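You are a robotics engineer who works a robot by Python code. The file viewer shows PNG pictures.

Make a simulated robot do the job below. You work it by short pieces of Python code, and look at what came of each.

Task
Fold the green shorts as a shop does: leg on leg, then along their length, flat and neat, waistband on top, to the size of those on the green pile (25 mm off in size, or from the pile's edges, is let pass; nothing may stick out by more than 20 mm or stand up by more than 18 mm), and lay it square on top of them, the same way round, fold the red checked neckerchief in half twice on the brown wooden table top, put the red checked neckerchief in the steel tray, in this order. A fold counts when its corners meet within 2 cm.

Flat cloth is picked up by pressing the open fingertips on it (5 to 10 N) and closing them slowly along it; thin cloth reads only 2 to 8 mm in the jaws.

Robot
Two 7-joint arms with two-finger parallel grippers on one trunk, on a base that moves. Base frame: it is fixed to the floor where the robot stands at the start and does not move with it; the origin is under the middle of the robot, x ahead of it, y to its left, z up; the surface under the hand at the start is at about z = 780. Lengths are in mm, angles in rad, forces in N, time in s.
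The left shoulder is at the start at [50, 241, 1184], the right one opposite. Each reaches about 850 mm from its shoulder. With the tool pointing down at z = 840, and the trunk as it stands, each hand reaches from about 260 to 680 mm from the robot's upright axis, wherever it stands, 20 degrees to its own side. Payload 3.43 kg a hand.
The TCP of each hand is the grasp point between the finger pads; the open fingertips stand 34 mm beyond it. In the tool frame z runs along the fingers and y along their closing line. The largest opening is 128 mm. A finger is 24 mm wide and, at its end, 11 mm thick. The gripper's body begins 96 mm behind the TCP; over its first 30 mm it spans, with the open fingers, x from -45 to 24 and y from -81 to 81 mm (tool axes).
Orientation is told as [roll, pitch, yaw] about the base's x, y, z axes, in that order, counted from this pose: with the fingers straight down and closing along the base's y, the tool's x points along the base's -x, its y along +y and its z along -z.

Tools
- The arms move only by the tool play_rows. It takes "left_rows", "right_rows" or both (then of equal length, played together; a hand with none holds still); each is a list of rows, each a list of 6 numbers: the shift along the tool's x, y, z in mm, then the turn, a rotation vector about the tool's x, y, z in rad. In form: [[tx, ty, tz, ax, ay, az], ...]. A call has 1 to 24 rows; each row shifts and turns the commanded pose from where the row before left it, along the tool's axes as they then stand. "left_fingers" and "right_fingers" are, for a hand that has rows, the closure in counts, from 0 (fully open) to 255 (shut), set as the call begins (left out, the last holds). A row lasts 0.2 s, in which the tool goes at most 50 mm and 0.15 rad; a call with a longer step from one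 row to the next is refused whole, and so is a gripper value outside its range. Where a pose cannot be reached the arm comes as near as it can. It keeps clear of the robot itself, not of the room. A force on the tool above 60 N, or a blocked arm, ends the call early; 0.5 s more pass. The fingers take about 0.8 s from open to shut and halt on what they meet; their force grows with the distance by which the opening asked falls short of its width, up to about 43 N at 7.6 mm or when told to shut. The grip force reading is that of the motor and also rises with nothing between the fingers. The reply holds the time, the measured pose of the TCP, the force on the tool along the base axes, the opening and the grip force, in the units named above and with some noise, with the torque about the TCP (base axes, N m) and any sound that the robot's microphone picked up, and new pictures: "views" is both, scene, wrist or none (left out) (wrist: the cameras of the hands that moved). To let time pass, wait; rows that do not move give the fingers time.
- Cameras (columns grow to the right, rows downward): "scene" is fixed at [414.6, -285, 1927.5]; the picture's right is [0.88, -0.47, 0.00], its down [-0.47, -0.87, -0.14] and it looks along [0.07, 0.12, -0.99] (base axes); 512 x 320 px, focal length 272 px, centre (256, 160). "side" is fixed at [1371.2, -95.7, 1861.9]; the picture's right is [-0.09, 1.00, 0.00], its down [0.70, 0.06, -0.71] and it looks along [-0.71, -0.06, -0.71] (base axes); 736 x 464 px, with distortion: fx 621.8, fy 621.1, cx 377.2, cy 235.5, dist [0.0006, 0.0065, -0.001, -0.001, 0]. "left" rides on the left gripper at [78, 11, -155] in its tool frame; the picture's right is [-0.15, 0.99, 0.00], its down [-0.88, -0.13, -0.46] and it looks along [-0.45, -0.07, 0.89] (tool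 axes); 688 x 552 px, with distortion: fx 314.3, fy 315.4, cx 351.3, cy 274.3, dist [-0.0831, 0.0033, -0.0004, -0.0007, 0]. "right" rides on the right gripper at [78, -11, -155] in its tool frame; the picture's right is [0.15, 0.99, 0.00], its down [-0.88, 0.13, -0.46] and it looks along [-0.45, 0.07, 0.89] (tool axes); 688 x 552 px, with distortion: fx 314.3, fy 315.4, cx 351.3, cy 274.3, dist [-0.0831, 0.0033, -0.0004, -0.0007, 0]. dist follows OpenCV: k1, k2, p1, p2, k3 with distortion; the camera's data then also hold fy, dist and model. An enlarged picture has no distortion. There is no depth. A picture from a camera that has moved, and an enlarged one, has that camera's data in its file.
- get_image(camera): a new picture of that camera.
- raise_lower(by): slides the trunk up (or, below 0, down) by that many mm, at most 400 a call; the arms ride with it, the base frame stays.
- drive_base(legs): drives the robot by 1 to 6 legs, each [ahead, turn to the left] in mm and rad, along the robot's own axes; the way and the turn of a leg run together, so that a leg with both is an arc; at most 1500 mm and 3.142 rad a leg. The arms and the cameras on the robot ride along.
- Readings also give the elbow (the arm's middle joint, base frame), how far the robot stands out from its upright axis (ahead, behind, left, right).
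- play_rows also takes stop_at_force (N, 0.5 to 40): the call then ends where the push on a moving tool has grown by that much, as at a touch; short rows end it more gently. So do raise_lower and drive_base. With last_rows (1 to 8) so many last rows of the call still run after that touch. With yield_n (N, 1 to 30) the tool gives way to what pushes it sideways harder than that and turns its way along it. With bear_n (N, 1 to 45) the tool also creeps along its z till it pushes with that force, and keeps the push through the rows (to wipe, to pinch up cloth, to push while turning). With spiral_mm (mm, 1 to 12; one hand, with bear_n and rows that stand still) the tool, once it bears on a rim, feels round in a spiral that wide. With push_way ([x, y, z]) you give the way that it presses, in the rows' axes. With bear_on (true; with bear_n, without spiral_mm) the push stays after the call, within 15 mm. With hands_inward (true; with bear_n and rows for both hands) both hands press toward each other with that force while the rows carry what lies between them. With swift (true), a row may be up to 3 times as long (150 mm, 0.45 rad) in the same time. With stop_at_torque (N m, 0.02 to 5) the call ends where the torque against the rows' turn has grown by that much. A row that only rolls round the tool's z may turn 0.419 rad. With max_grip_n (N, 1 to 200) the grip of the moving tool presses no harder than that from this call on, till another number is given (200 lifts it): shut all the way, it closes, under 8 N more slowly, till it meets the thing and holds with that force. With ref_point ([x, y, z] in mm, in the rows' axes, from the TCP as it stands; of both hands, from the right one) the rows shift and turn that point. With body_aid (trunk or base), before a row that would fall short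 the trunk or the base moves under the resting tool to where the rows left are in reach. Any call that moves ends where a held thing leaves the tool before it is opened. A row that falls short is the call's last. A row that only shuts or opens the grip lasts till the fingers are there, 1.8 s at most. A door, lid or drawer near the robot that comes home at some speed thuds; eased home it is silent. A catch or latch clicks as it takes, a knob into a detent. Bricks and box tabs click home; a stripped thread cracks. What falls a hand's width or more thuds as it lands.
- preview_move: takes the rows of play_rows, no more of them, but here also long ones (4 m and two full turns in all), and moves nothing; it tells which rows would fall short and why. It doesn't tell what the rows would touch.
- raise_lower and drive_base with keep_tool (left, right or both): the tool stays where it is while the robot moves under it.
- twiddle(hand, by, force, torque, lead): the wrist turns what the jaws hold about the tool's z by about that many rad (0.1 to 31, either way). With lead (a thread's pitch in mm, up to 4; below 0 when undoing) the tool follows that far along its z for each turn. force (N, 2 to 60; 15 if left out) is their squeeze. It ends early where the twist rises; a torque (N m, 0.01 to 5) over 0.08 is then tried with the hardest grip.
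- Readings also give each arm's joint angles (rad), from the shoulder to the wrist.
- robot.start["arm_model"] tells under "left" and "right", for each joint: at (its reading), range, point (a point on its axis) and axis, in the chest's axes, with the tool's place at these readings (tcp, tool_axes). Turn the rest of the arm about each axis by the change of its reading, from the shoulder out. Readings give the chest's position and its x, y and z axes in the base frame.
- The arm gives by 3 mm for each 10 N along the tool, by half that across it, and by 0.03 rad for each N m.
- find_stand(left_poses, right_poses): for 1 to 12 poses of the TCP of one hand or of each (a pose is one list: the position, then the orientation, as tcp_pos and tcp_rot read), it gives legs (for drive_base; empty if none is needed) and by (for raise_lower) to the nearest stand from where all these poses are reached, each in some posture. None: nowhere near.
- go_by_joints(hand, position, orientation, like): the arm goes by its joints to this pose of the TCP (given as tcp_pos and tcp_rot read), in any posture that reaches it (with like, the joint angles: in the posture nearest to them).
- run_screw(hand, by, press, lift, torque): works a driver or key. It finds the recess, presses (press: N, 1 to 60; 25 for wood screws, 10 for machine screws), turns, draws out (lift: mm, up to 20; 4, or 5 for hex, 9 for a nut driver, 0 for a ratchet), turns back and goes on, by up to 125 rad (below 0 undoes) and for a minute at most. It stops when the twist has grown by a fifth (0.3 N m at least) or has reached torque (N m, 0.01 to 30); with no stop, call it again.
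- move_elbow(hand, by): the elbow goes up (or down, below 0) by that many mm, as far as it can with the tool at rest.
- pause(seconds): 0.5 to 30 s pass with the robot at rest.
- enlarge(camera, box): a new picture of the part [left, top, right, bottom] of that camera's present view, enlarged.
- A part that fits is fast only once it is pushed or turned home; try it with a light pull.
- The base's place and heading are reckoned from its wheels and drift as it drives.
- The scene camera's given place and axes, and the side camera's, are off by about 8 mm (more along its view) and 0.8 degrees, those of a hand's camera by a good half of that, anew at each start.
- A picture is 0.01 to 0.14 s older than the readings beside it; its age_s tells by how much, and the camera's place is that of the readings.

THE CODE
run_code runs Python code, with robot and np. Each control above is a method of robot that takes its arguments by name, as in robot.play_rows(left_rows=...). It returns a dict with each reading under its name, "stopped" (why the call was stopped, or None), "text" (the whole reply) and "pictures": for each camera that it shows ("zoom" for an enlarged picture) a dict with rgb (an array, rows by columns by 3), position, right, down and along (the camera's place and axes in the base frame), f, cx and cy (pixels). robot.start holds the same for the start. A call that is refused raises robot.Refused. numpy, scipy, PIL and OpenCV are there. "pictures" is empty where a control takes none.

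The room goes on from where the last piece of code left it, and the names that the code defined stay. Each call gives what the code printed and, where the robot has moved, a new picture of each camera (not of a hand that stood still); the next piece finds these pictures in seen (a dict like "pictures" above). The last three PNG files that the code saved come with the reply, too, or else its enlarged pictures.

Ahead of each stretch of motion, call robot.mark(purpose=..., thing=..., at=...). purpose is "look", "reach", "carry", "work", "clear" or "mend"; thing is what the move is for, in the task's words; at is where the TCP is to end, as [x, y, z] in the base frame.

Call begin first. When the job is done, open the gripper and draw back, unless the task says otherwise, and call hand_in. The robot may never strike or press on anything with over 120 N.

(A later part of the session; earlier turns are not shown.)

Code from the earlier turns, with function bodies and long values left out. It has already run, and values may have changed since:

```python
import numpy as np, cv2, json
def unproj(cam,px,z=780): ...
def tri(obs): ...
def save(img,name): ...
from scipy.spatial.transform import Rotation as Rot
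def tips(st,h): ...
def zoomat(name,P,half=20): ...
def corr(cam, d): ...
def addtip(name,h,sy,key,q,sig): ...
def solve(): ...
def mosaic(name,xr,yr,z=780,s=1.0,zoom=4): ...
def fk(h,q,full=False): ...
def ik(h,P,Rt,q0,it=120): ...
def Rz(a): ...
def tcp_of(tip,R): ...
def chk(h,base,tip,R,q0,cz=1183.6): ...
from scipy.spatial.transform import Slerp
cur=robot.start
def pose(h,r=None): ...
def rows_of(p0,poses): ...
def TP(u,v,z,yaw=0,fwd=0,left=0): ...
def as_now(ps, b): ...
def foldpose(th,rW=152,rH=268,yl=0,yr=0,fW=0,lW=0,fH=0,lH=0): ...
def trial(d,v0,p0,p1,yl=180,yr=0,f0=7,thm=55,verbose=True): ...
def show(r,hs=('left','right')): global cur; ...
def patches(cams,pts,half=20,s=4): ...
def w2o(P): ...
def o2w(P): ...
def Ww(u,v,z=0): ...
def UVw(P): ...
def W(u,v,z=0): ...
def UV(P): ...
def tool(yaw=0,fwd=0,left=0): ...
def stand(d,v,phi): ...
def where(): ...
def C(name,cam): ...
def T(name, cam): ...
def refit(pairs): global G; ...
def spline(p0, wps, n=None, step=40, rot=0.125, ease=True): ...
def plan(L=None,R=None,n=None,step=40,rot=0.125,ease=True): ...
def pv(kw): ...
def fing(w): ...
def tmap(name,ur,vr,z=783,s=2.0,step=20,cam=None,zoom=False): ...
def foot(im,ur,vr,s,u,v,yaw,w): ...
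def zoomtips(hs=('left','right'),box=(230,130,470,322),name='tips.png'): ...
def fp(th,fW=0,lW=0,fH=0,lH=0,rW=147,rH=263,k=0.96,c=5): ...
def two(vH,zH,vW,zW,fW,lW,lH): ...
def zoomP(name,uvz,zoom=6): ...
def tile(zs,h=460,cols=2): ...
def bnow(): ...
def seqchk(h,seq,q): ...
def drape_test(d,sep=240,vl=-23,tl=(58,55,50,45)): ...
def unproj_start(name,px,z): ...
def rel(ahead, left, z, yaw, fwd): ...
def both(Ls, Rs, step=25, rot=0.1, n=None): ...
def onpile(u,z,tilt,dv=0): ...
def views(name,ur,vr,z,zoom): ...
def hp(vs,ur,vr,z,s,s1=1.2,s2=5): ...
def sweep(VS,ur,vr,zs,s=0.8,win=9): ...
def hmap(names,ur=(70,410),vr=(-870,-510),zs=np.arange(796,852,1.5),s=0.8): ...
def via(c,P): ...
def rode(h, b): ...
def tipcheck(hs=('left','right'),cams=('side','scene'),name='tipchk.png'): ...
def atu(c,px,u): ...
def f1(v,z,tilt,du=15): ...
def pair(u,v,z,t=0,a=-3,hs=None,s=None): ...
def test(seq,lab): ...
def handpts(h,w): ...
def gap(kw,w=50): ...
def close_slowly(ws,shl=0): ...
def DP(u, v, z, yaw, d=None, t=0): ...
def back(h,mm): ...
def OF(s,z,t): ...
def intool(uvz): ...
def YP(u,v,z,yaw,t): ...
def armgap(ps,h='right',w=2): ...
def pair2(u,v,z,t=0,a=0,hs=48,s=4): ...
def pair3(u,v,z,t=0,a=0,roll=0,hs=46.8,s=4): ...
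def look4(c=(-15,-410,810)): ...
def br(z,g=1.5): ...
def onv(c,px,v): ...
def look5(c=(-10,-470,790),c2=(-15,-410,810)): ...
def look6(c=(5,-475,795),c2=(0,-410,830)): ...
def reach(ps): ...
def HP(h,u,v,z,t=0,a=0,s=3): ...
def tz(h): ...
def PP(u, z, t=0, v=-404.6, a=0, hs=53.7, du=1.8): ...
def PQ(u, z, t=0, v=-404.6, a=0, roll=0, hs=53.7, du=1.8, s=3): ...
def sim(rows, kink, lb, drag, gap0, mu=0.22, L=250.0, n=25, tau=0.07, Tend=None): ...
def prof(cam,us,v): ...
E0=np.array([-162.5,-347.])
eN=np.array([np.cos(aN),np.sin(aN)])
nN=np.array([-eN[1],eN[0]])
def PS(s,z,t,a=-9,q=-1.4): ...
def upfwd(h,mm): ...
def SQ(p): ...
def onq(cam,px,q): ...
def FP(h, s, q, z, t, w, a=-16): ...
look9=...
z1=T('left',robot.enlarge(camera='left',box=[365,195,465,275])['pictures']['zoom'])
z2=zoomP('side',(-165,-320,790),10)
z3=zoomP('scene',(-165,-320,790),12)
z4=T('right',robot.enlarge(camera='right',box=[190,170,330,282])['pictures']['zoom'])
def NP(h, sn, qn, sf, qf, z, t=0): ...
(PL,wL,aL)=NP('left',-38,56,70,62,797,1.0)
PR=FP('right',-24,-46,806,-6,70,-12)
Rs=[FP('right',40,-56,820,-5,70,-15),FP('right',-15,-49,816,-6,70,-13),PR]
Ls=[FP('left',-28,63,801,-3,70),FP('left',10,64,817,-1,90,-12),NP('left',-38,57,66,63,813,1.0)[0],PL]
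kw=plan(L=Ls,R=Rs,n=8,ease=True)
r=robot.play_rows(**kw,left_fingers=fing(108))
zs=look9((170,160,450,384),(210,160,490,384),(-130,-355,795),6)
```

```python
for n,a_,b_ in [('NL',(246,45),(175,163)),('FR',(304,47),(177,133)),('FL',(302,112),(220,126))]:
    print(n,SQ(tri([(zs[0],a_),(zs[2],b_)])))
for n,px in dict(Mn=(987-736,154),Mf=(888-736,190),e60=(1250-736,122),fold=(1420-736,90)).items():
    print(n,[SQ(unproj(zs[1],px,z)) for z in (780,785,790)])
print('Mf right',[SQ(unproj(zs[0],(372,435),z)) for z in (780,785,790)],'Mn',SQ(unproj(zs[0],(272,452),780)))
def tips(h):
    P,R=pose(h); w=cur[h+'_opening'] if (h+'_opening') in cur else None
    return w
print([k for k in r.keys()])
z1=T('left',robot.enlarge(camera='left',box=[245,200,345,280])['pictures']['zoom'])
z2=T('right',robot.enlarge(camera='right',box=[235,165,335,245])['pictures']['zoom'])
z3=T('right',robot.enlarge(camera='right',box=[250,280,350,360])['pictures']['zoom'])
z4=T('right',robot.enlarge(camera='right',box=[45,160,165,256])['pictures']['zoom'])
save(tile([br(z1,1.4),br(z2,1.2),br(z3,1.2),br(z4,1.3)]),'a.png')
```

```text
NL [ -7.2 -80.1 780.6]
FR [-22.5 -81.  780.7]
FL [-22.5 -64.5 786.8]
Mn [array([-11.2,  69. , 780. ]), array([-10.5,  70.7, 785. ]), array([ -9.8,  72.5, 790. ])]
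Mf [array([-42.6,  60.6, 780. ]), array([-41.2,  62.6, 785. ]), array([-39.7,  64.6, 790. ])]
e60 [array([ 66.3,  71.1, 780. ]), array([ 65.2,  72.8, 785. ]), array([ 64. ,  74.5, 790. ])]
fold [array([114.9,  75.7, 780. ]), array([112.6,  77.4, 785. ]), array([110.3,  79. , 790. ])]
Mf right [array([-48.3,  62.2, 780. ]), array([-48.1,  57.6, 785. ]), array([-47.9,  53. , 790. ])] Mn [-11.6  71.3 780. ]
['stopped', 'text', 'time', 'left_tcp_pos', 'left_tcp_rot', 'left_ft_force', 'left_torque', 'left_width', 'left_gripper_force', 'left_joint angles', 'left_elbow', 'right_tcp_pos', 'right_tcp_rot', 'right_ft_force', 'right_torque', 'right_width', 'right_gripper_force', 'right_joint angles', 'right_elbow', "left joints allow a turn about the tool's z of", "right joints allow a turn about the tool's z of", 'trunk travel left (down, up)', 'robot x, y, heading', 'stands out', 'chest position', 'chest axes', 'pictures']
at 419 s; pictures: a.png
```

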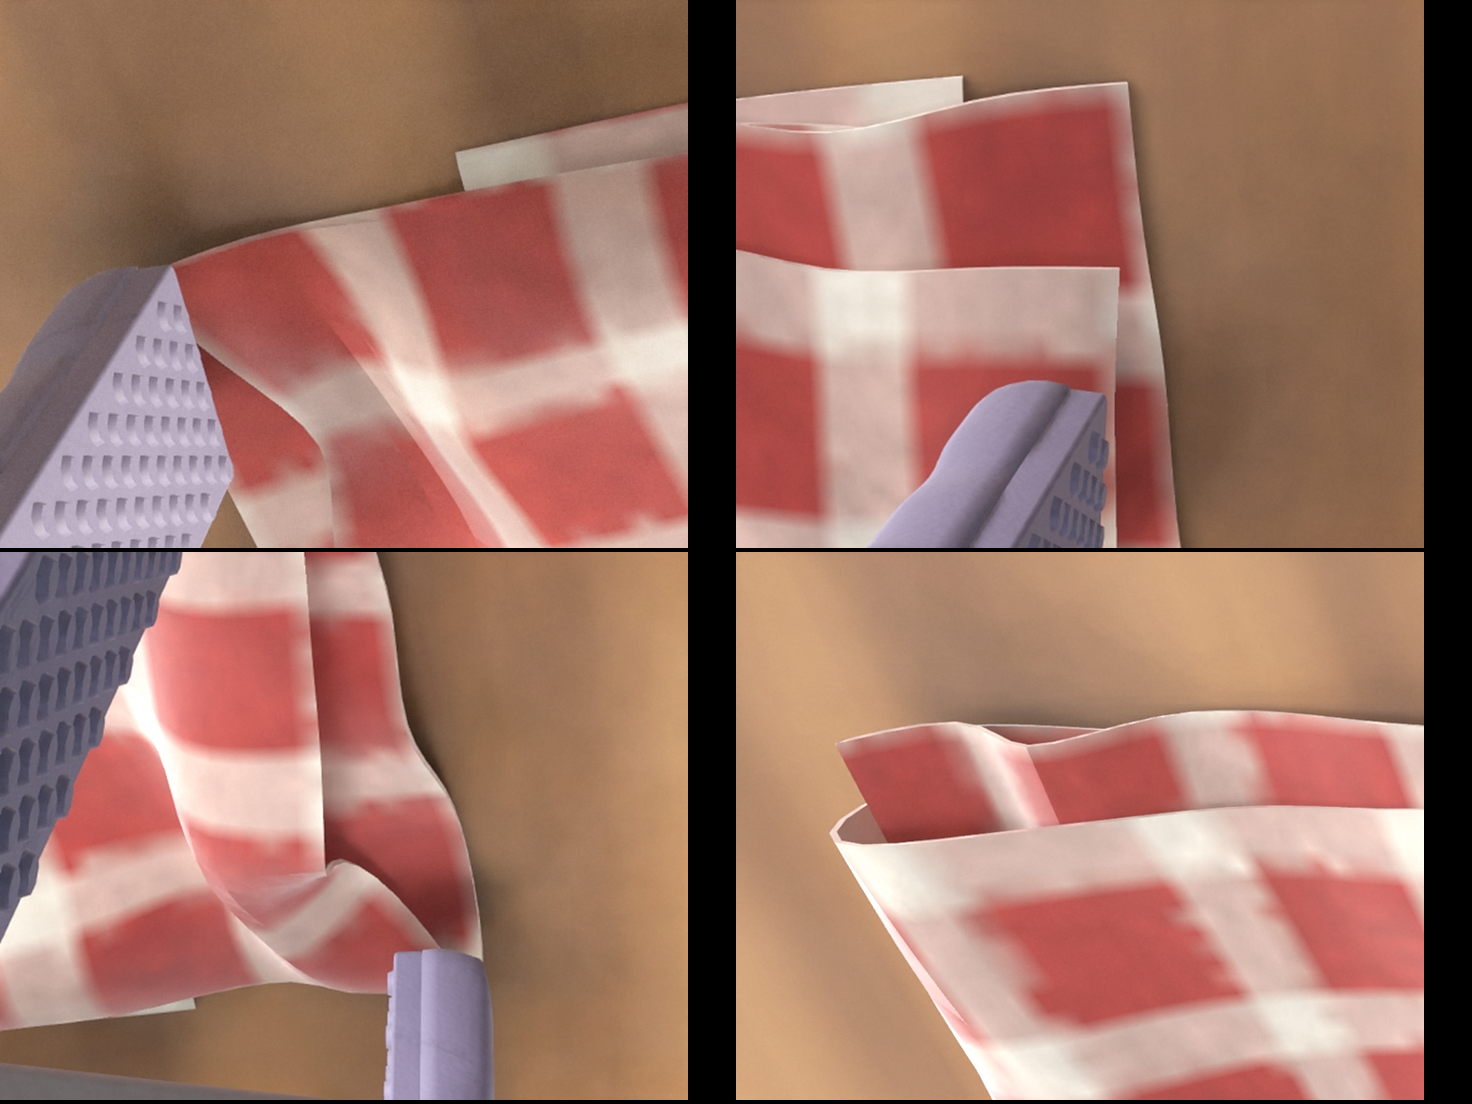

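```python
P0,w0,a0=NP('left',-38.5,55,85.5,64,782.3,0.9); print(w0,a0)
kw=plan(L=[NP('left',-38.5,55,85.5,64,793,0.9)[0],P0],n=4)
robot.mark(purpose='mend',thing='red checked neckerchief',at=[float(x) for x in P0[0].round(0)])
r=robot.play_rows(**kw,left_fingers=fing(w0)); show(r); print(r['left_torque'])
r=robot.play_rows(left_rows=[[0]*6]*3,bear_n=10); show(r); print(r['left_torque'])
def tipsSQ(h,w):
    P,R=pose(h); c=P+R[:,2]*34; out=[SQ(UV(c+sg*R[:,1]*w/2)) for sg in(1,-1)]
    return sorted(out,key=lambda p:p[0])
print(tipsSQ('left',r['left_width']))
zs=look9((170,160,450,384),(210,160,490,384),(-130,-355,795),6)
```

```text
124.34152359257769 -4.84871473357831
t 419.8 stopped None base [199.0, -501.5, 0.837] chest z 1183.8
  left tip uvz [-129.5 -292.4  783.8] zaxis [ 0.01 -0.06 -1.  ] F [-1.1  0.6  3. ] w 124.0 g 0.0 q [ 1.41  0.26 -1.76  1.28 -1.61  1.28  1.81]
  right tip uvz [-227.3 -381.9  809.6] zaxis [-0.08  0.07 -0.99] F [ 1.5 -1.9  1.1] w 70.2 g 0.1 q [ 1.45  0.19 -1.78  1.73 -1.71  1.25 -2.23]
[-0.15, -0.31, -0.2]
t 420.5 stopped None base [199.0, -501.5, 0.837] chest z 1183.9
  left tip uvz [-129.5 -292.4  782.2] zaxis [ 0.01 -0.05 -1.  ] F [-1.6  0.1  8.9] w 124.0 g 0.0 q [ 1.41  0.25 -1.76  1.27 -1.61  1.28  1.8 ]
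  right tip uvz [-227.5 -381.9  809.8] zaxis [-0.08  0.07 -0.99] F [ 1.5 -1.9  1. ] w 70.2 g 0.0 q [ 1.45  0.19 -1.78  1.73 -1.71  1.25 -2.23]
[0.07, -0.38, -0.14]
[array([-37.8,  54.8, 781.4]), array([ 85.9,  63.3, 782.9])]
at 421 s; pictures: scene, left, side, now.png
```

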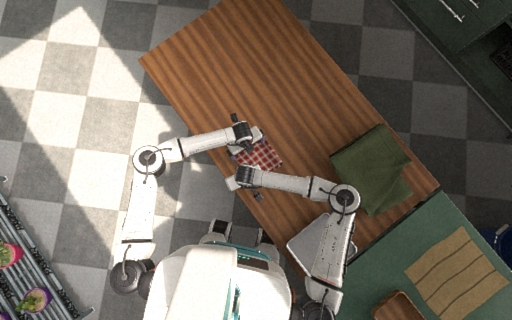

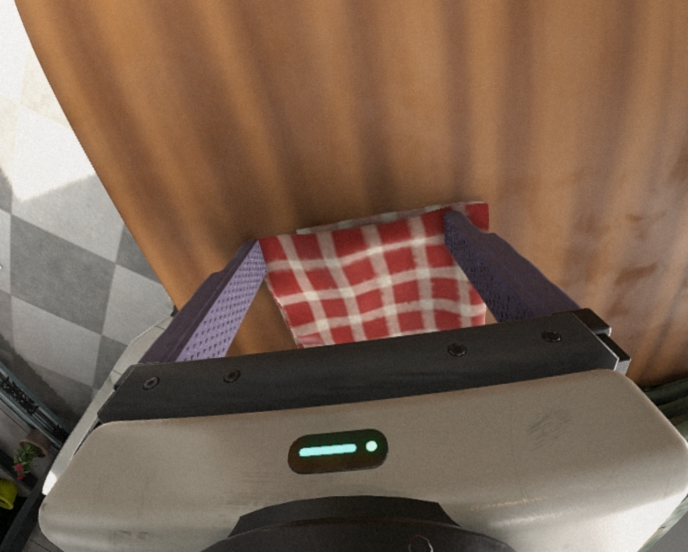

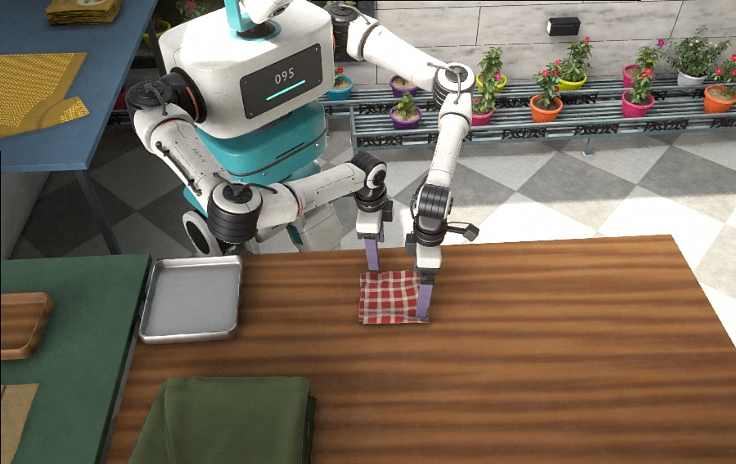

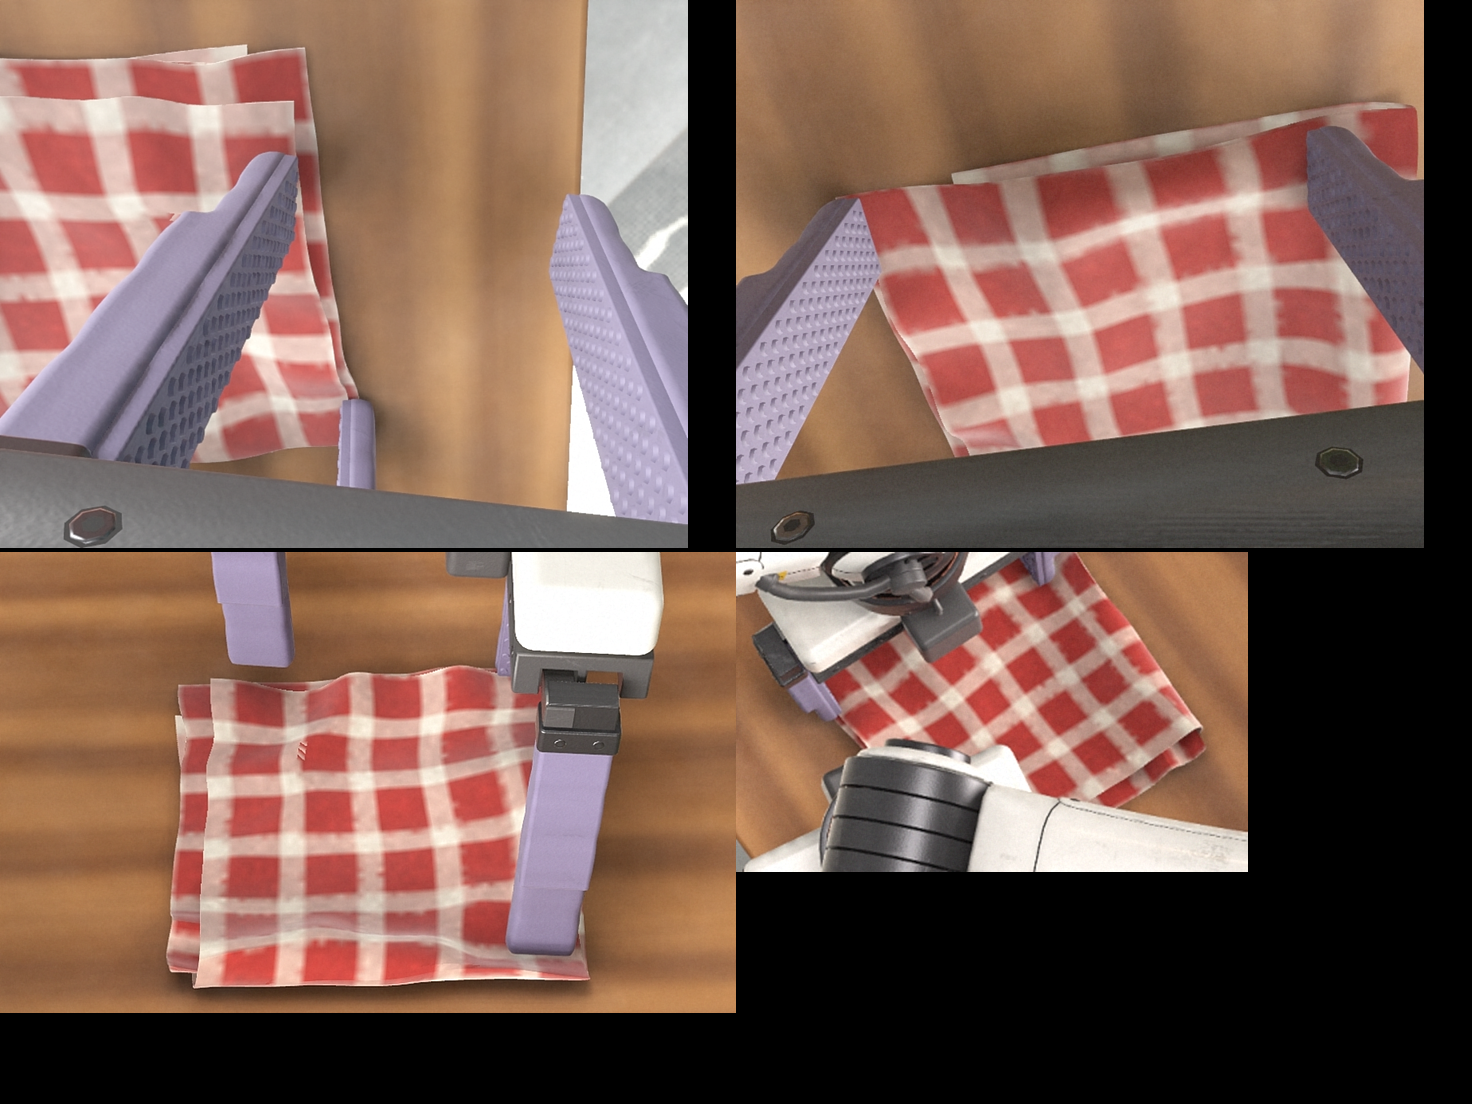

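```python
def slide(h,seq,bn,nrow=2):
    # seq: list of NP() results; the hand follows while the fingers change their opening
    for (Pa,wa,_),(Pb,wb,_) in zip(seq[:-1],seq[1:]):
        Rm=Slerp([0,1],Rot.from_matrix(np.array([Pa[1],Pb[1]])))
        ps=[(Pa[0]+(Pb[0]-Pa[0])*k/nrow,Rm(k/nrow).as_matrix()) for k in range(1,nrow+1)]
        r=robot.play_rows(**{h+'_rows':rows_of(Pa,ps),h+'_fingers':fing(wb)},bear_n=bn); show(r)
        print('   ',tipsSQ(h,r[h+'_width']),r[h+'_torque'])
        if r['stopped']: break
    return r
seq=[NP('left',-38+8*k,55+1.0*k,86,63.3,781.4,0.9) for k in range(4)]
robot.mark(purpose='mend',thing='red checked neckerchief',at=[float(x) for x in seq[-1][0][0].round(0)])
r=slide('left',seq,10)
zs=look9((170,160,450,384),(210,160,490,384),(-130,-355,795),6)
```

```text
t 421.4 stopped None base [199.0, -501.5, 0.837] chest z 1183.8
  left tip uvz [-126.3 -292.7  781.7] zaxis [ 0.   -0.05 -1.  ] F [-3.3 -0.3  9.5] w 114.2 g 0.3 q [ 1.41  0.23 -1.76  1.25 -1.6   1.29  1.8 ]
  right tip uvz [-227.7 -382.   809.7] zaxis [-0.08  0.07 -0.99] F [ 1.5 -1.8  1. ] w 70.2 g 0.1 q [ 1.45  0.19 -1.78  1.73 -1.71  1.25 -2.23]
    [array([-29.7,  55.3, 781.3]), array([ 84.2,  63.3, 782.1])] [0.09, -0.41, -0.23]
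t 422.1 stopped None base [199.0, -501.5, 0.837] chest z 1183.8
  left tip uvz [-122.9 -292.4  781.9] zaxis [ 0.   -0.06 -1.  ] F [-3.8 -0.2  8.5] w 107.2 g 0.8 q [ 1.41  0.23 -1.75  1.23 -1.6   1.29  1.78]
  right tip uvz [-227.6 -382.1  809.8] zaxis [-0.08  0.07 -0.99] F [ 1.5 -1.8  1. ] w 70.2 g 0.1 q [ 1.45  0.19 -1.78  1.73 -1.71  1.25 -2.23]
    [array([-23. ,  56.6, 781.4]), array([ 84. ,  63.7, 782.3])] [0.02, -0.38, 0.08]
t 423.0 stopped None base [199.0, -501.5, 0.837] chest z 1183.8
  left tip uvz [-118.3 -292.5  781.9] zaxis [ 0.   -0.06 -1.  ] F [-3.3 -0.3  8.7] w 100.4 g 0.1 q [ 1.4   0.21 -1.75  1.2  -1.59  1.29  1.76]
  right tip uvz [-227.6 -382.   809.8] zaxis [-0.08  0.07 -0.99] F [ 1.6 -1.9  1. ] w 70.2 g 0.0 q [ 1.45  0.19 -1.78  1.73 -1.71  1.25 -2.23]
    [array([-15. ,  57.8, 781.4]), array([ 85.2,  63.7, 782.3])] [-0.04, -0.3, 0.08]
at 423 s; pictures: scene, left, side, now.png
```

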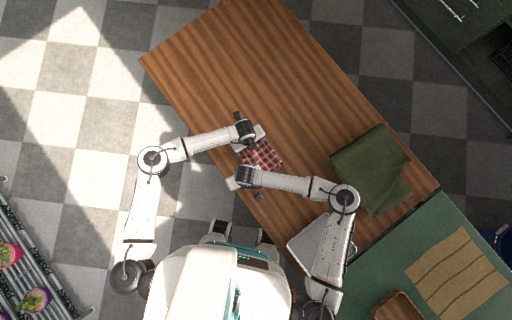

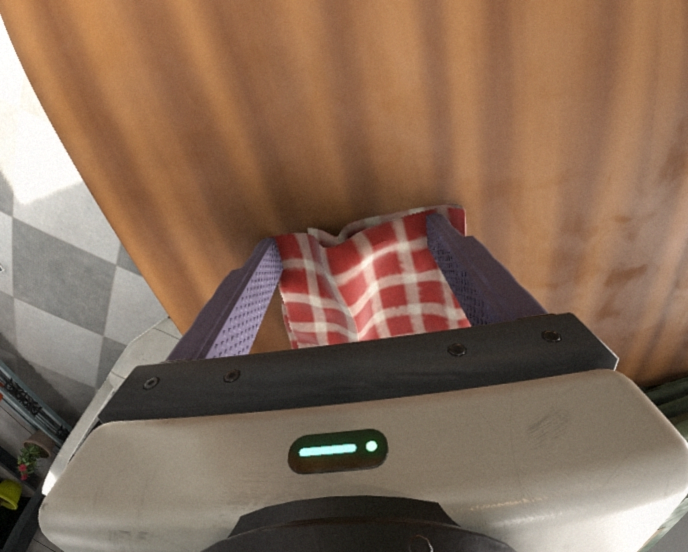

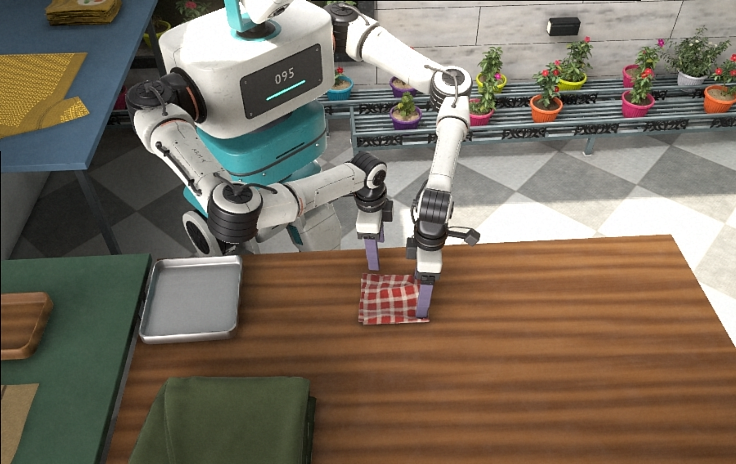

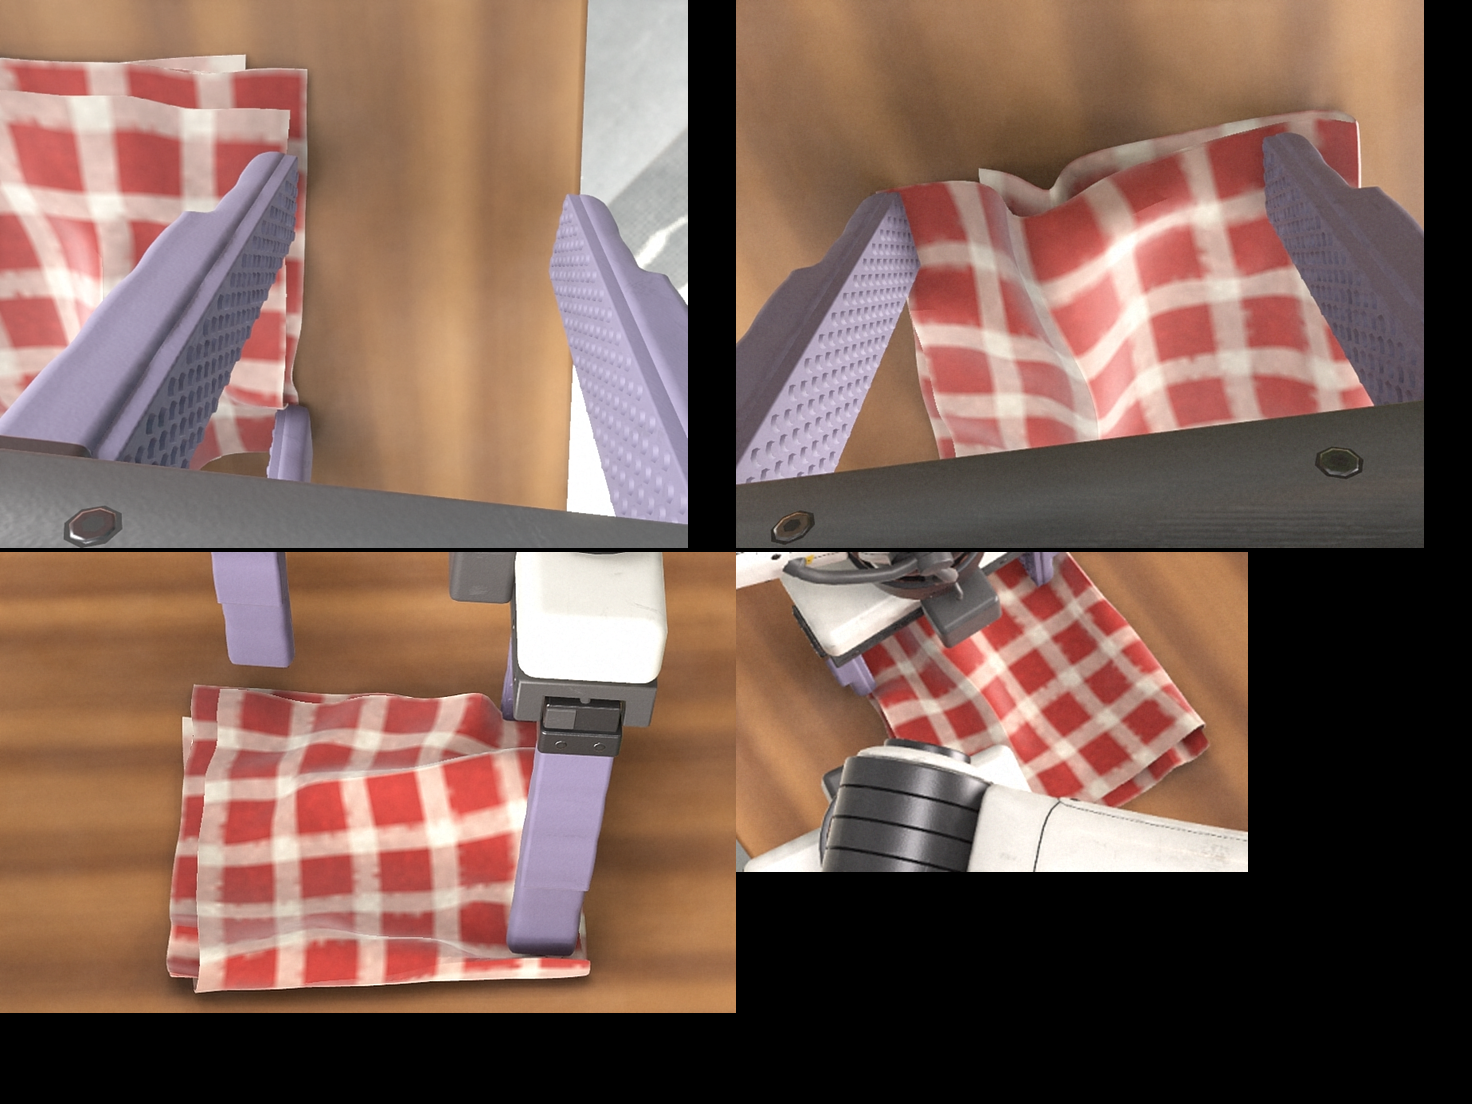

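```python
z1=T('left',robot.enlarge(camera='left',box=[270,195,370,275])['pictures']['zoom'])
z2=T('right',robot.enlarge(camera='right',box=[235,165,335,245])['pictures']['zoom'])
z3=T('right',robot.enlarge(camera='right',box=[215,290,315,370])['pictures']['zoom'])
z4=T('left',robot.enlarge(camera='left',box=[370,180,480,268])['pictures']['zoom'])
save(tile([br(z1,1.4),br(z2,1.2),br(z3,1.2),br(z4,1.3)]),'a.png')
for n,a_,b_ in [('NL',(245,55),(182,165)),('FR',(307,69),(193,133)),('FL',(289,110),(217,136))]:
    print(n,SQ(tri([(zs[0],a_),(zs[2],b_)])))
print([SQ(unproj(zs[1],(979-736,168),z)) for z in (780,785,790)])
```

```text
NL [ -6.8 -77.5 780.2]
FR [-23.4 -75.  780.4]
FL [-18.7 -64.9 785.4]
[array([  7.7,  72.3, 780. ]), array([  8.6,  74.3, 785. ]), array([  9.4,  76.3, 790. ])]
at 423 s; pictures: a.png
```

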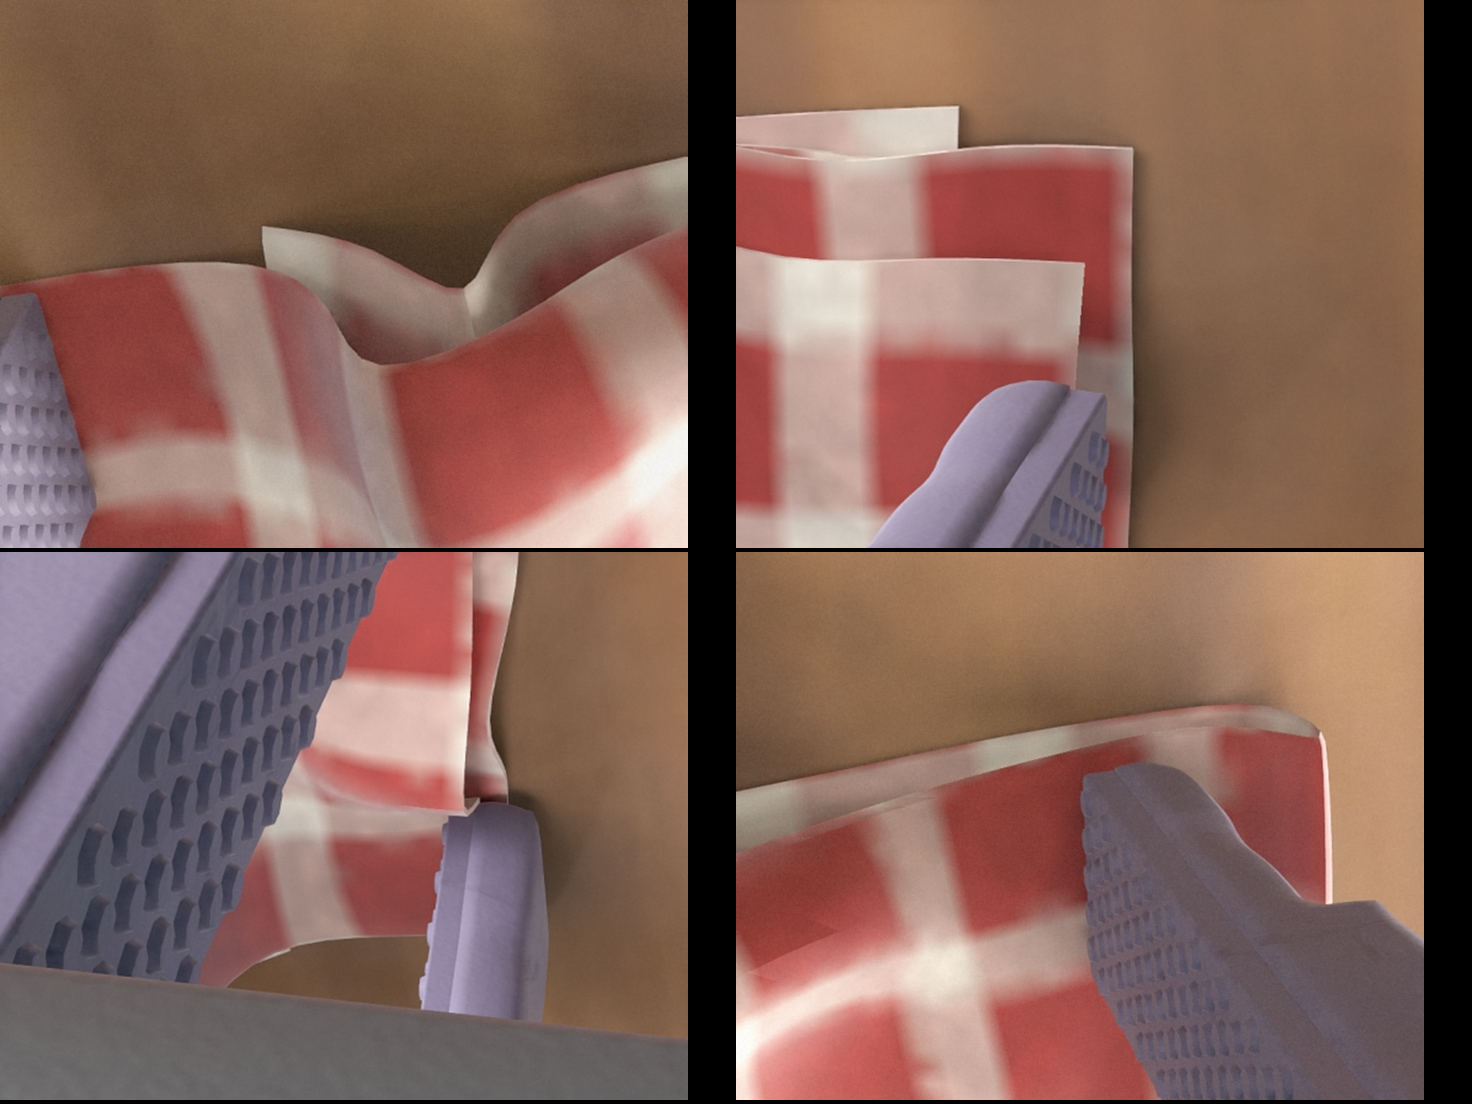

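```python
seq=[NP('left',-14+8*k,58+0.7*k,86,63.3,781.4,0.9) for k in range(2)]
robot.mark(purpose='mend',thing='red checked neckerchief',at=[float(x) for x in seq[-1][0][0].round(0)])
r=slide('left',seq,10)
def lookM(lb=(260,190,380,286),rb=(215,160,345,264),c=(-130,-355,795)):
    return look9(rb,lb,c,6)
zs=lookM()
```

```text
t 423.9 stopped None base [199.0, -501.5, 0.837] chest z 1183.8
  left tip uvz [-115.  -293.   781.9] zaxis [ 0.   -0.06 -1.  ] F [-4.1 -1.4 10.6] w 90.8 g 1.0 q [ 1.4   0.2  -1.75  1.18 -1.59  1.3   1.75]
  right tip uvz [-227.7 -382.   809.9] zaxis [-0.08  0.07 -0.99] F [ 1.6 -1.8  1. ] w 70.2 g 0.1 q [ 1.45  0.19 -1.78  1.73 -1.71  1.25 -2.23]
    [array([ -6.8,  58.1, 781.5]), array([ 83.8,  63.5, 782.3])] [0.2, -0.24, 0.01]
at 424 s; pictures: scene, left, side, now.png
```

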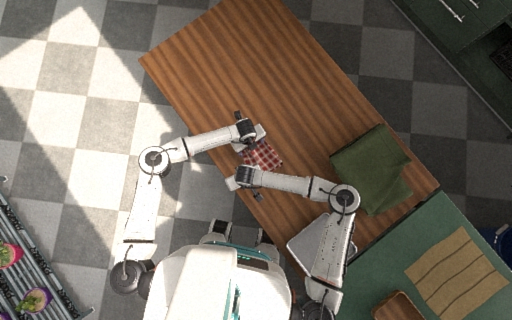

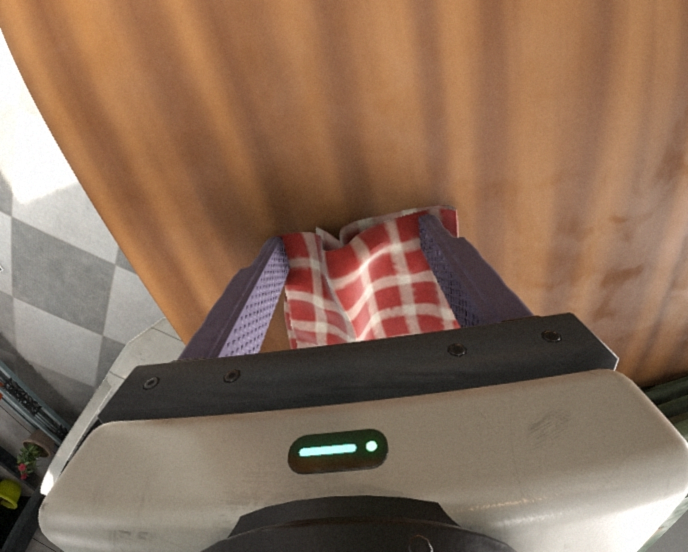

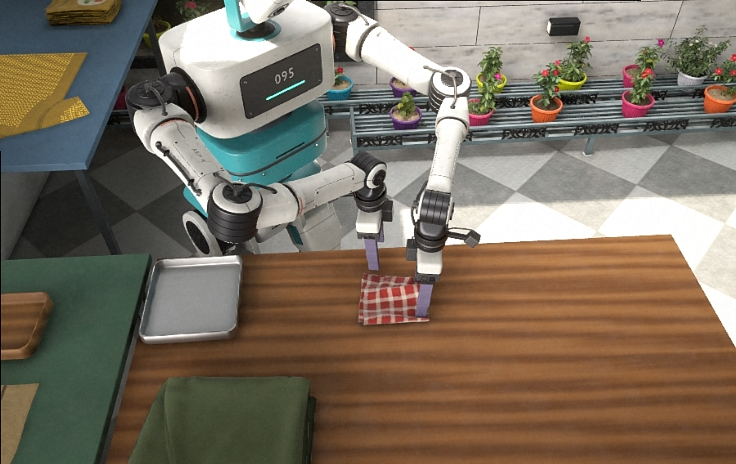

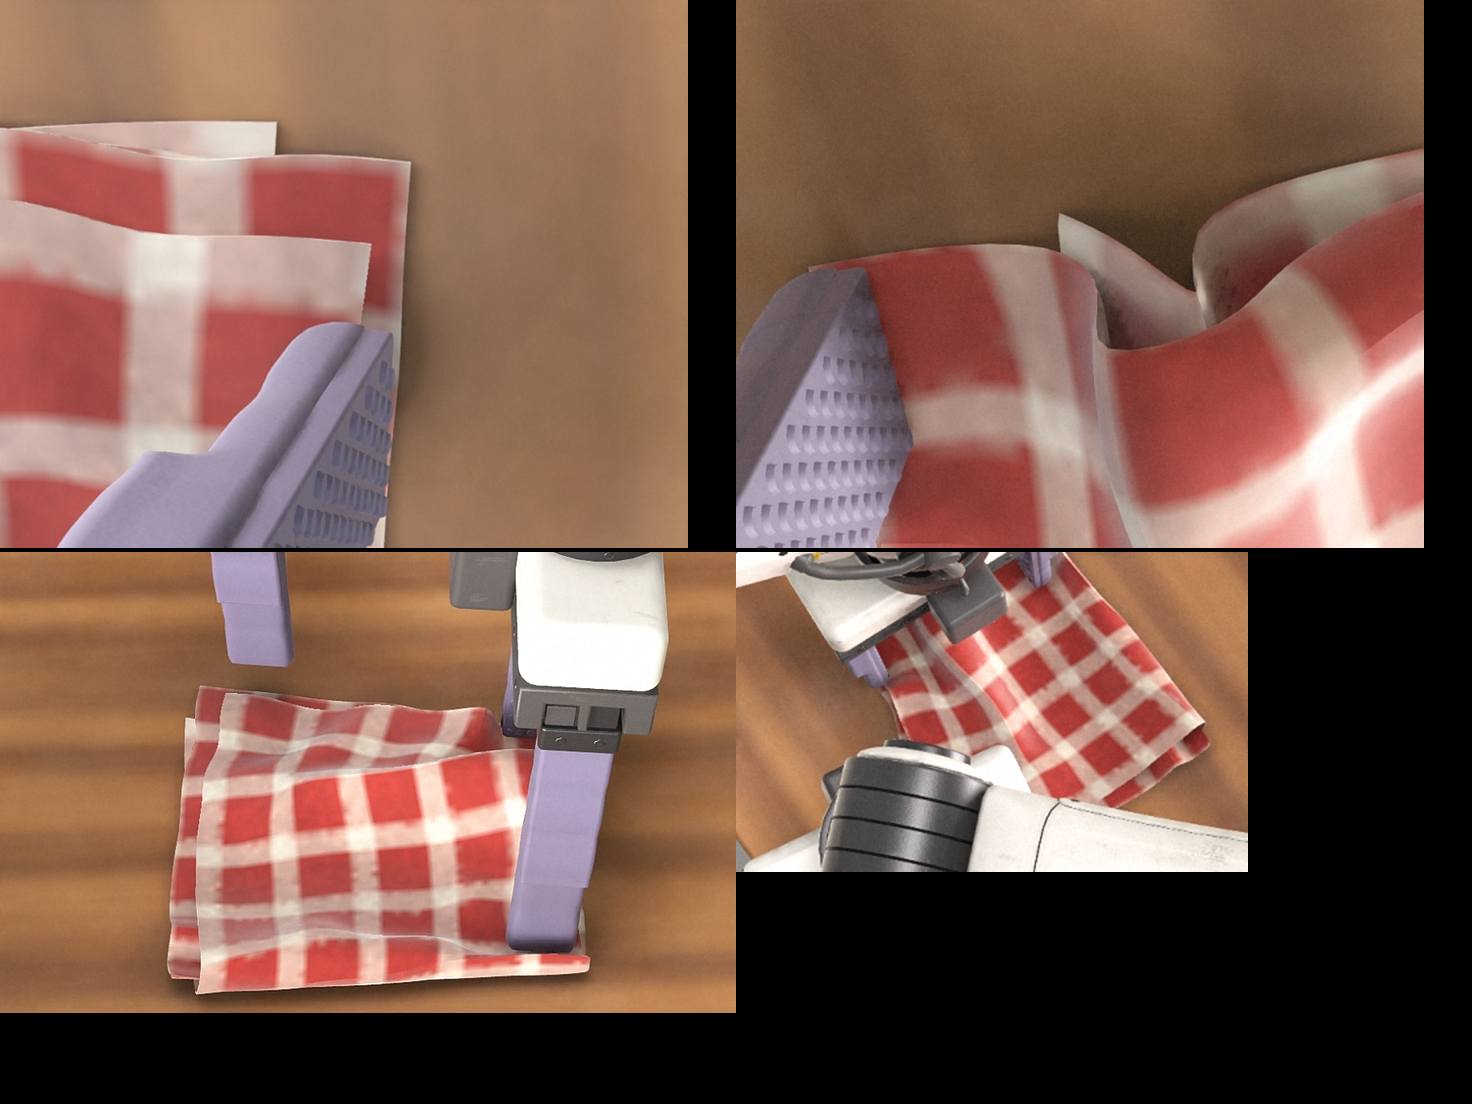

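```python
def NP(h,sn,qn,sf,qf,z,t=0,lean=3):
    d=np.array([sf-sn,qf-qn]); a=-9+np.degrees(np.arctan2(d[1],d[0])); w=np.linalg.norm(d)/np.cos(np.radians(t))
    p=np.r_[E0+sn*eN+qn*nN,z]; y=Rz(np.radians(a))@np.array([np.cos(np.radians(t)),0,np.sin(np.radians(t))])
    c=p+y*w/2; return HP(h,c[0],c[1],c[2],t,a,lean),w,a
for n,a_,b_ in [('NL',(276,122),(185,166)),('FR',(410,161),(199,134)),('FL',(371,243),(224,141))]:
    print(n,SQ(tri([(zs[0],a_),(zs[2],b_)])))
print('NR edge',[SQ(unproj(zs[0],p,782)) for p in[(215,155),(130,143)]])
PR,wR,aR=NP('right',-11,-55,88,-72,803,0,1); print(wR,aR)
Rs=[FP('right',10,-55,817,-4,80,-14),NP('right',-13,-55,86,-72,815,0,1)[0],PR]
kw=plan(L=[pose('left')],R=Rs,n=7); print(pv(kw),gap(kw,100))
kw.pop('left_rows')
robot.mark(purpose='mend',thing='red checked neckerchief',at=[float(x) for x in PR[0].round(0)])
r=robot.play_rows(**kw,right_fingers=fing(wR)); show(r); print(tipsSQ('right',r['right_width']))
zs=look9((200,150,480,374),(260,190,380,286),(-130,-355,795),6)
```

```text
NL [ -6.5 -76.2 780.2]
FR [-23.  -72.7 780.6]
FL [-18.2 -62.4 783.2]
NR edge [array([  0.2, -69.8, 782. ]), array([ 10.4, -70.5, 782. ])]
100.44899203078147 -18.74364128703716
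preview 7 rows 22.3 0.031 every row is in reach
True [37. 39. 40. 40. 40. 39. 39.]
t 426.3 stopped None base [199.0, -501.5, 0.837] chest z 1183.8
  left tip uvz [-114.9 -293.   781.9] zaxis [ 0.   -0.06 -1.  ] F [-4.  -1.2 10.4] w 90.8 g 0.2 q [ 1.4   0.2  -1.75  1.18 -1.59  1.3   1.75]
  right tip uvz [-133.9 -415.5  802.3] zaxis [ 0.    0.02 -1.  ] F [ 1.2 -1.1  1. ] w 100.2 g 0.1 q [ 1.48  0.35 -1.82  1.71 -1.71  1.3  -2.28]
[array([-10.5, -54.9, 802.4]), array([ 88.3, -71.6, 802.2])]
at 426 s; pictures: scene, right, side, now.png
```

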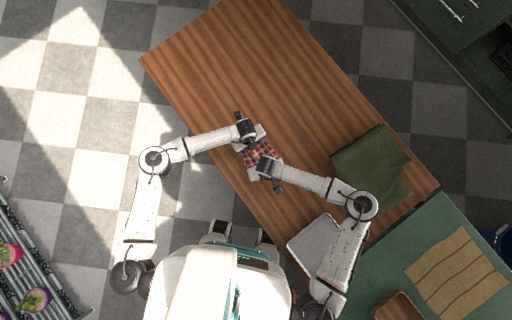

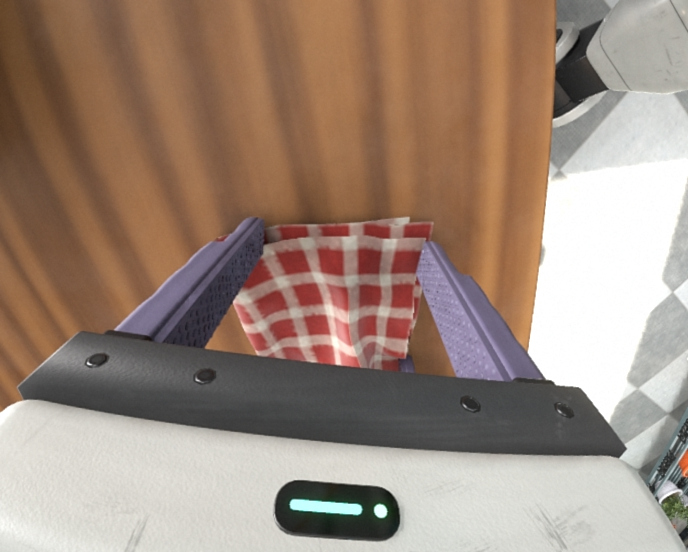

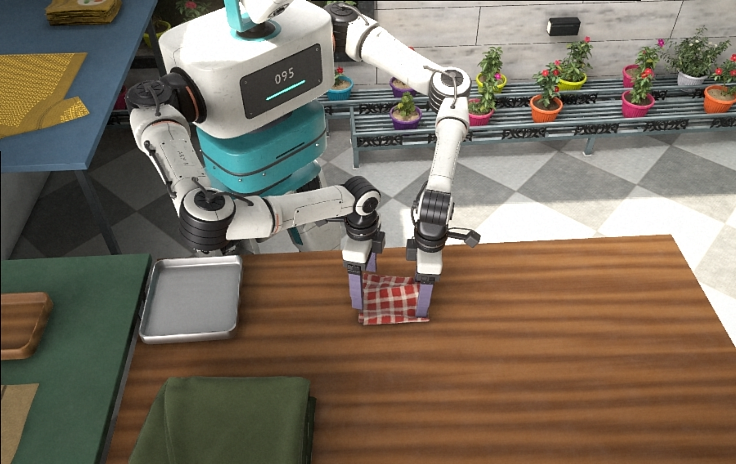

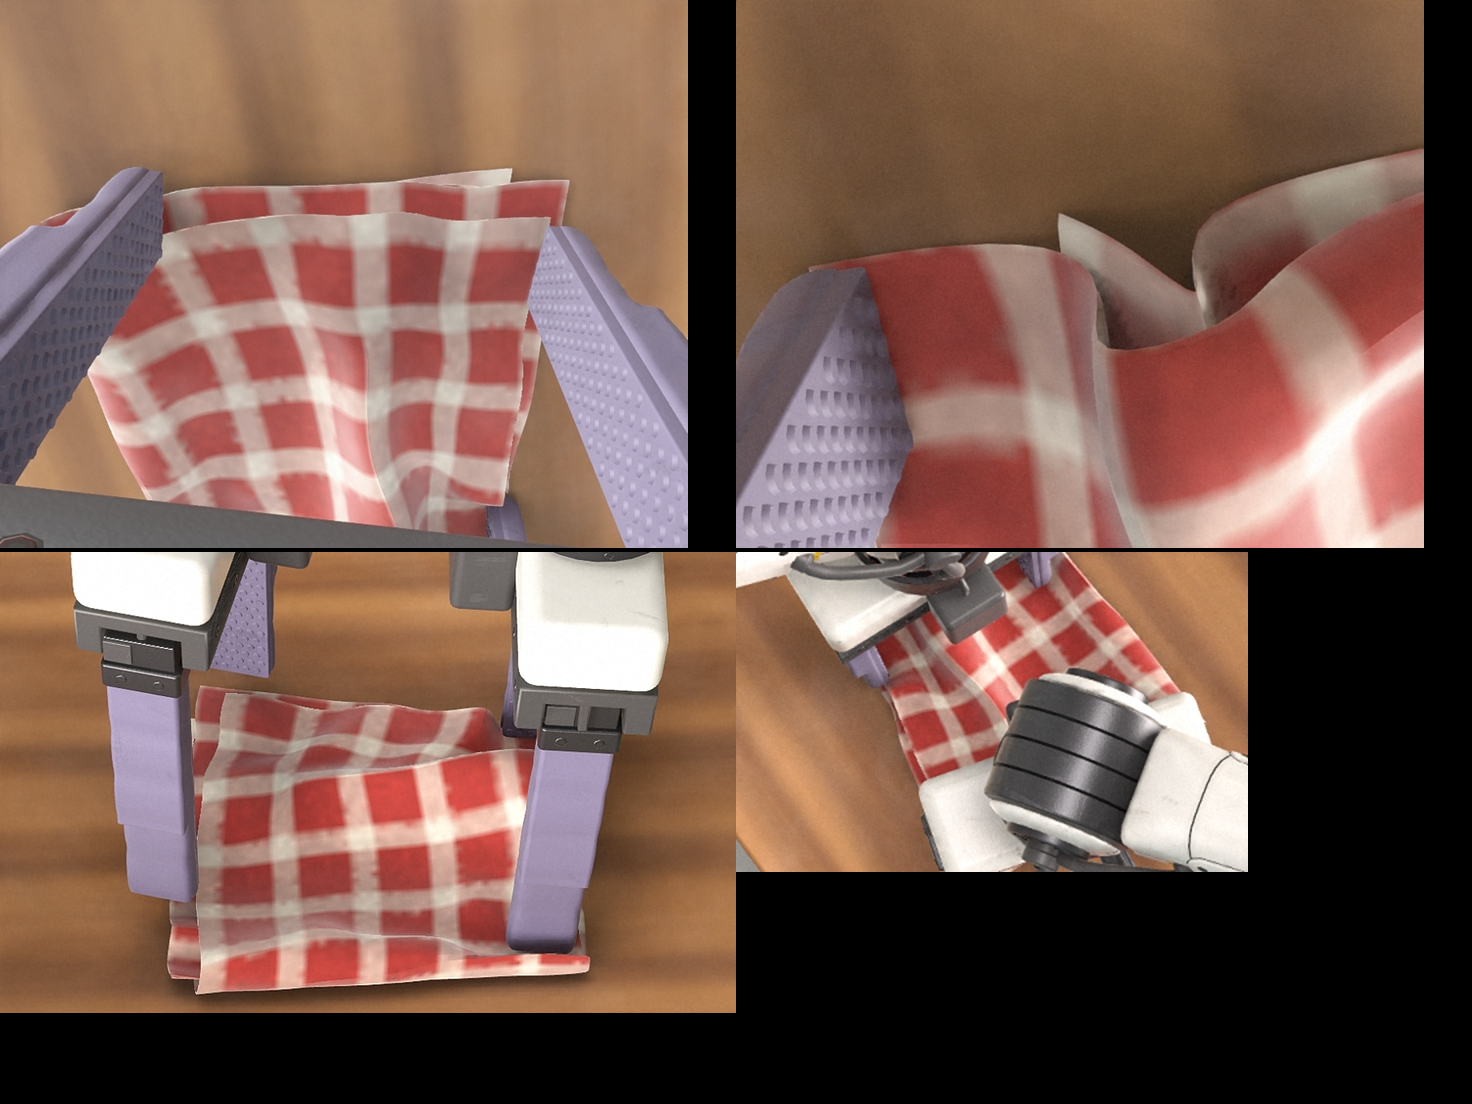

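```python
P0=NP('right',-11,-55,88,-72,782.3,0,1)
robot.mark(purpose='mend',thing='red checked neckerchief',at=[float(x) for x in P0[0][0].round(0)])
r=robot.play_rows(**plan(R=[P0[0]],n=3)); show(r)
r=robot.play_rows(right_rows=[[0]*6]*2,bear_n=8); show(r); print(tipsSQ('right',r['right_width']),r['right_torque'])
def slide2(sL,sR,bn,nrow=2):
    for k in range(len(sL)-1):
        kw={}
        for h,seq in(('left',sL),('right',sR)):
            (Pa,wa,_),(Pb,wb,_)=seq[k],seq[k+1]
            Rm=Slerp([0,1],Rot.from_matrix(np.array([Pa[1],Pb[1]])))
            ps=[(Pa[0]+(Pb[0]-Pa[0])*j/nrow,Rm(j/nrow).as_matrix()) for j in range(1,nrow+1)]
            kw[h+'_rows']=rows_of(Pa,ps)
            if abs(wb-wa)>2.5: kw[h+'_fingers']=fing(wb)
        r=robot.play_rows(**kw,bear_n=bn)
        print('t',round(r['time'],1),r['stopped'])
        for h in('left','right'): print('   ',h,np.round(r[h+'_ft_force'],1),r[h+'_width'],r[h+'_torque'])
        if r['stopped']: break
    show(r)
    for h in('left','right'): print(h,tipsSQ(h,r[h+'_width']))
    return r
sL=[NP('left',s_,q_,85,63.3,781.4,0.9) for s_,q_ in[(-6.5,58.4),(-17,57.5),(-27,56.5),(-37.5,53)]]
sR=[NP('right',-11,q_,88,-72,781.5,0,1) for q_ in(-55,-54,-52,-50)]
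r=slide2(sL,sR,8)
zs=look9((330,180,450,276),(235,190,355,286),(-130,-355,795),6)
```

```text
t 427.3 stopped None base [199.0, -501.5, 0.837] chest z 1183.8
  left tip uvz [-114.9 -293.   781.9] zaxis [ 0.   -0.06 -1.  ] F [-4.  -1.2 10.1] w 90.8 g 0.5 q [ 1.4   0.2  -1.75  1.18 -1.59  1.3   1.75]
  right tip uvz [-135.  -415.1  782.6] zaxis [ 0.    0.02 -1.  ] F [ 3.5 -0.6  3.1] w 100.2 g 0.1 q [ 1.45  0.33 -1.84  1.69 -1.74  1.27 -2.27]
t 427.8 stopped None base [199.0, -501.5, 0.837] chest z 1183.9
  left tip uvz [-115.  -293.   781.9] zaxis [ 0.   -0.06 -1.  ] F [-3.8 -1.1 10. ] w 90.8 g 0.0 q [ 1.4   0.2  -1.75  1.18 -1.59  1.29  1.75]
  right tip uvz [-135.  -415.   781.9] zaxis [ 0.01  0.02 -1.  ] F [ 2.9 -0.9  5.8] w 100.2 g 0.1 q [ 1.44  0.33 -1.84  1.69 -1.75  1.27 -2.27]
[array([-11.6, -54.2, 781.8]), array([ 87.1, -71.6, 782. ])] [0.06, 0.43, 0.27]
t 428.7 None
    left [ 0.2 -0.4  7.1] 102.4 [0.1, -0.16, 0.0]
    right [ 1.6 -1.8  6.3] 100.2 [0.06, 0.17, 0.21]
t 429.8 None
    left [ 1.2 -1.4  9.4] 112.4 [0.29, 0.24, -0.05]
    right [ 0.4 -2.1  8.8] 100.0 [0.03, 0.11, 0.15]
t 430.8 None
    left [ 1.4 -1.8  6.8] 123.2 [0.29, 0.15, 0.04]
    right [ 2.5 -2.8  8.3] 100.2 [0.09, 0.29, 0.13]
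t 430.8 stopped None base [199.0, -501.5, 0.837] chest z 1183.8
  left tip uvz [-128.8 -294.   781.9] zaxis [ 0.01 -0.05 -1.  ] F [ 1.4 -1.8  6.8] w 123.2 g 0.0 q [ 1.41  0.24 -1.76  1.27 -1.61  1.29  1.83]
  right tip uvz [-134.6 -412.4  781.6] zaxis [ 0.01  0.02 -1.  ] F [ 2.5 -2.8  8.3] w 100.2 g 0.1 q [ 1.44  0.33 -1.84  1.68 -1.75  1.27 -2.23]
left [array([-36.4,  52.6, 781.3]), array([ 86.4,  62.7, 782.6])]
right [array([-11.1, -49.2, 781.5]), array([ 86.6, -71.2, 781.7])]
at 431 s; pictures: scene, right, left, side, now.png
```

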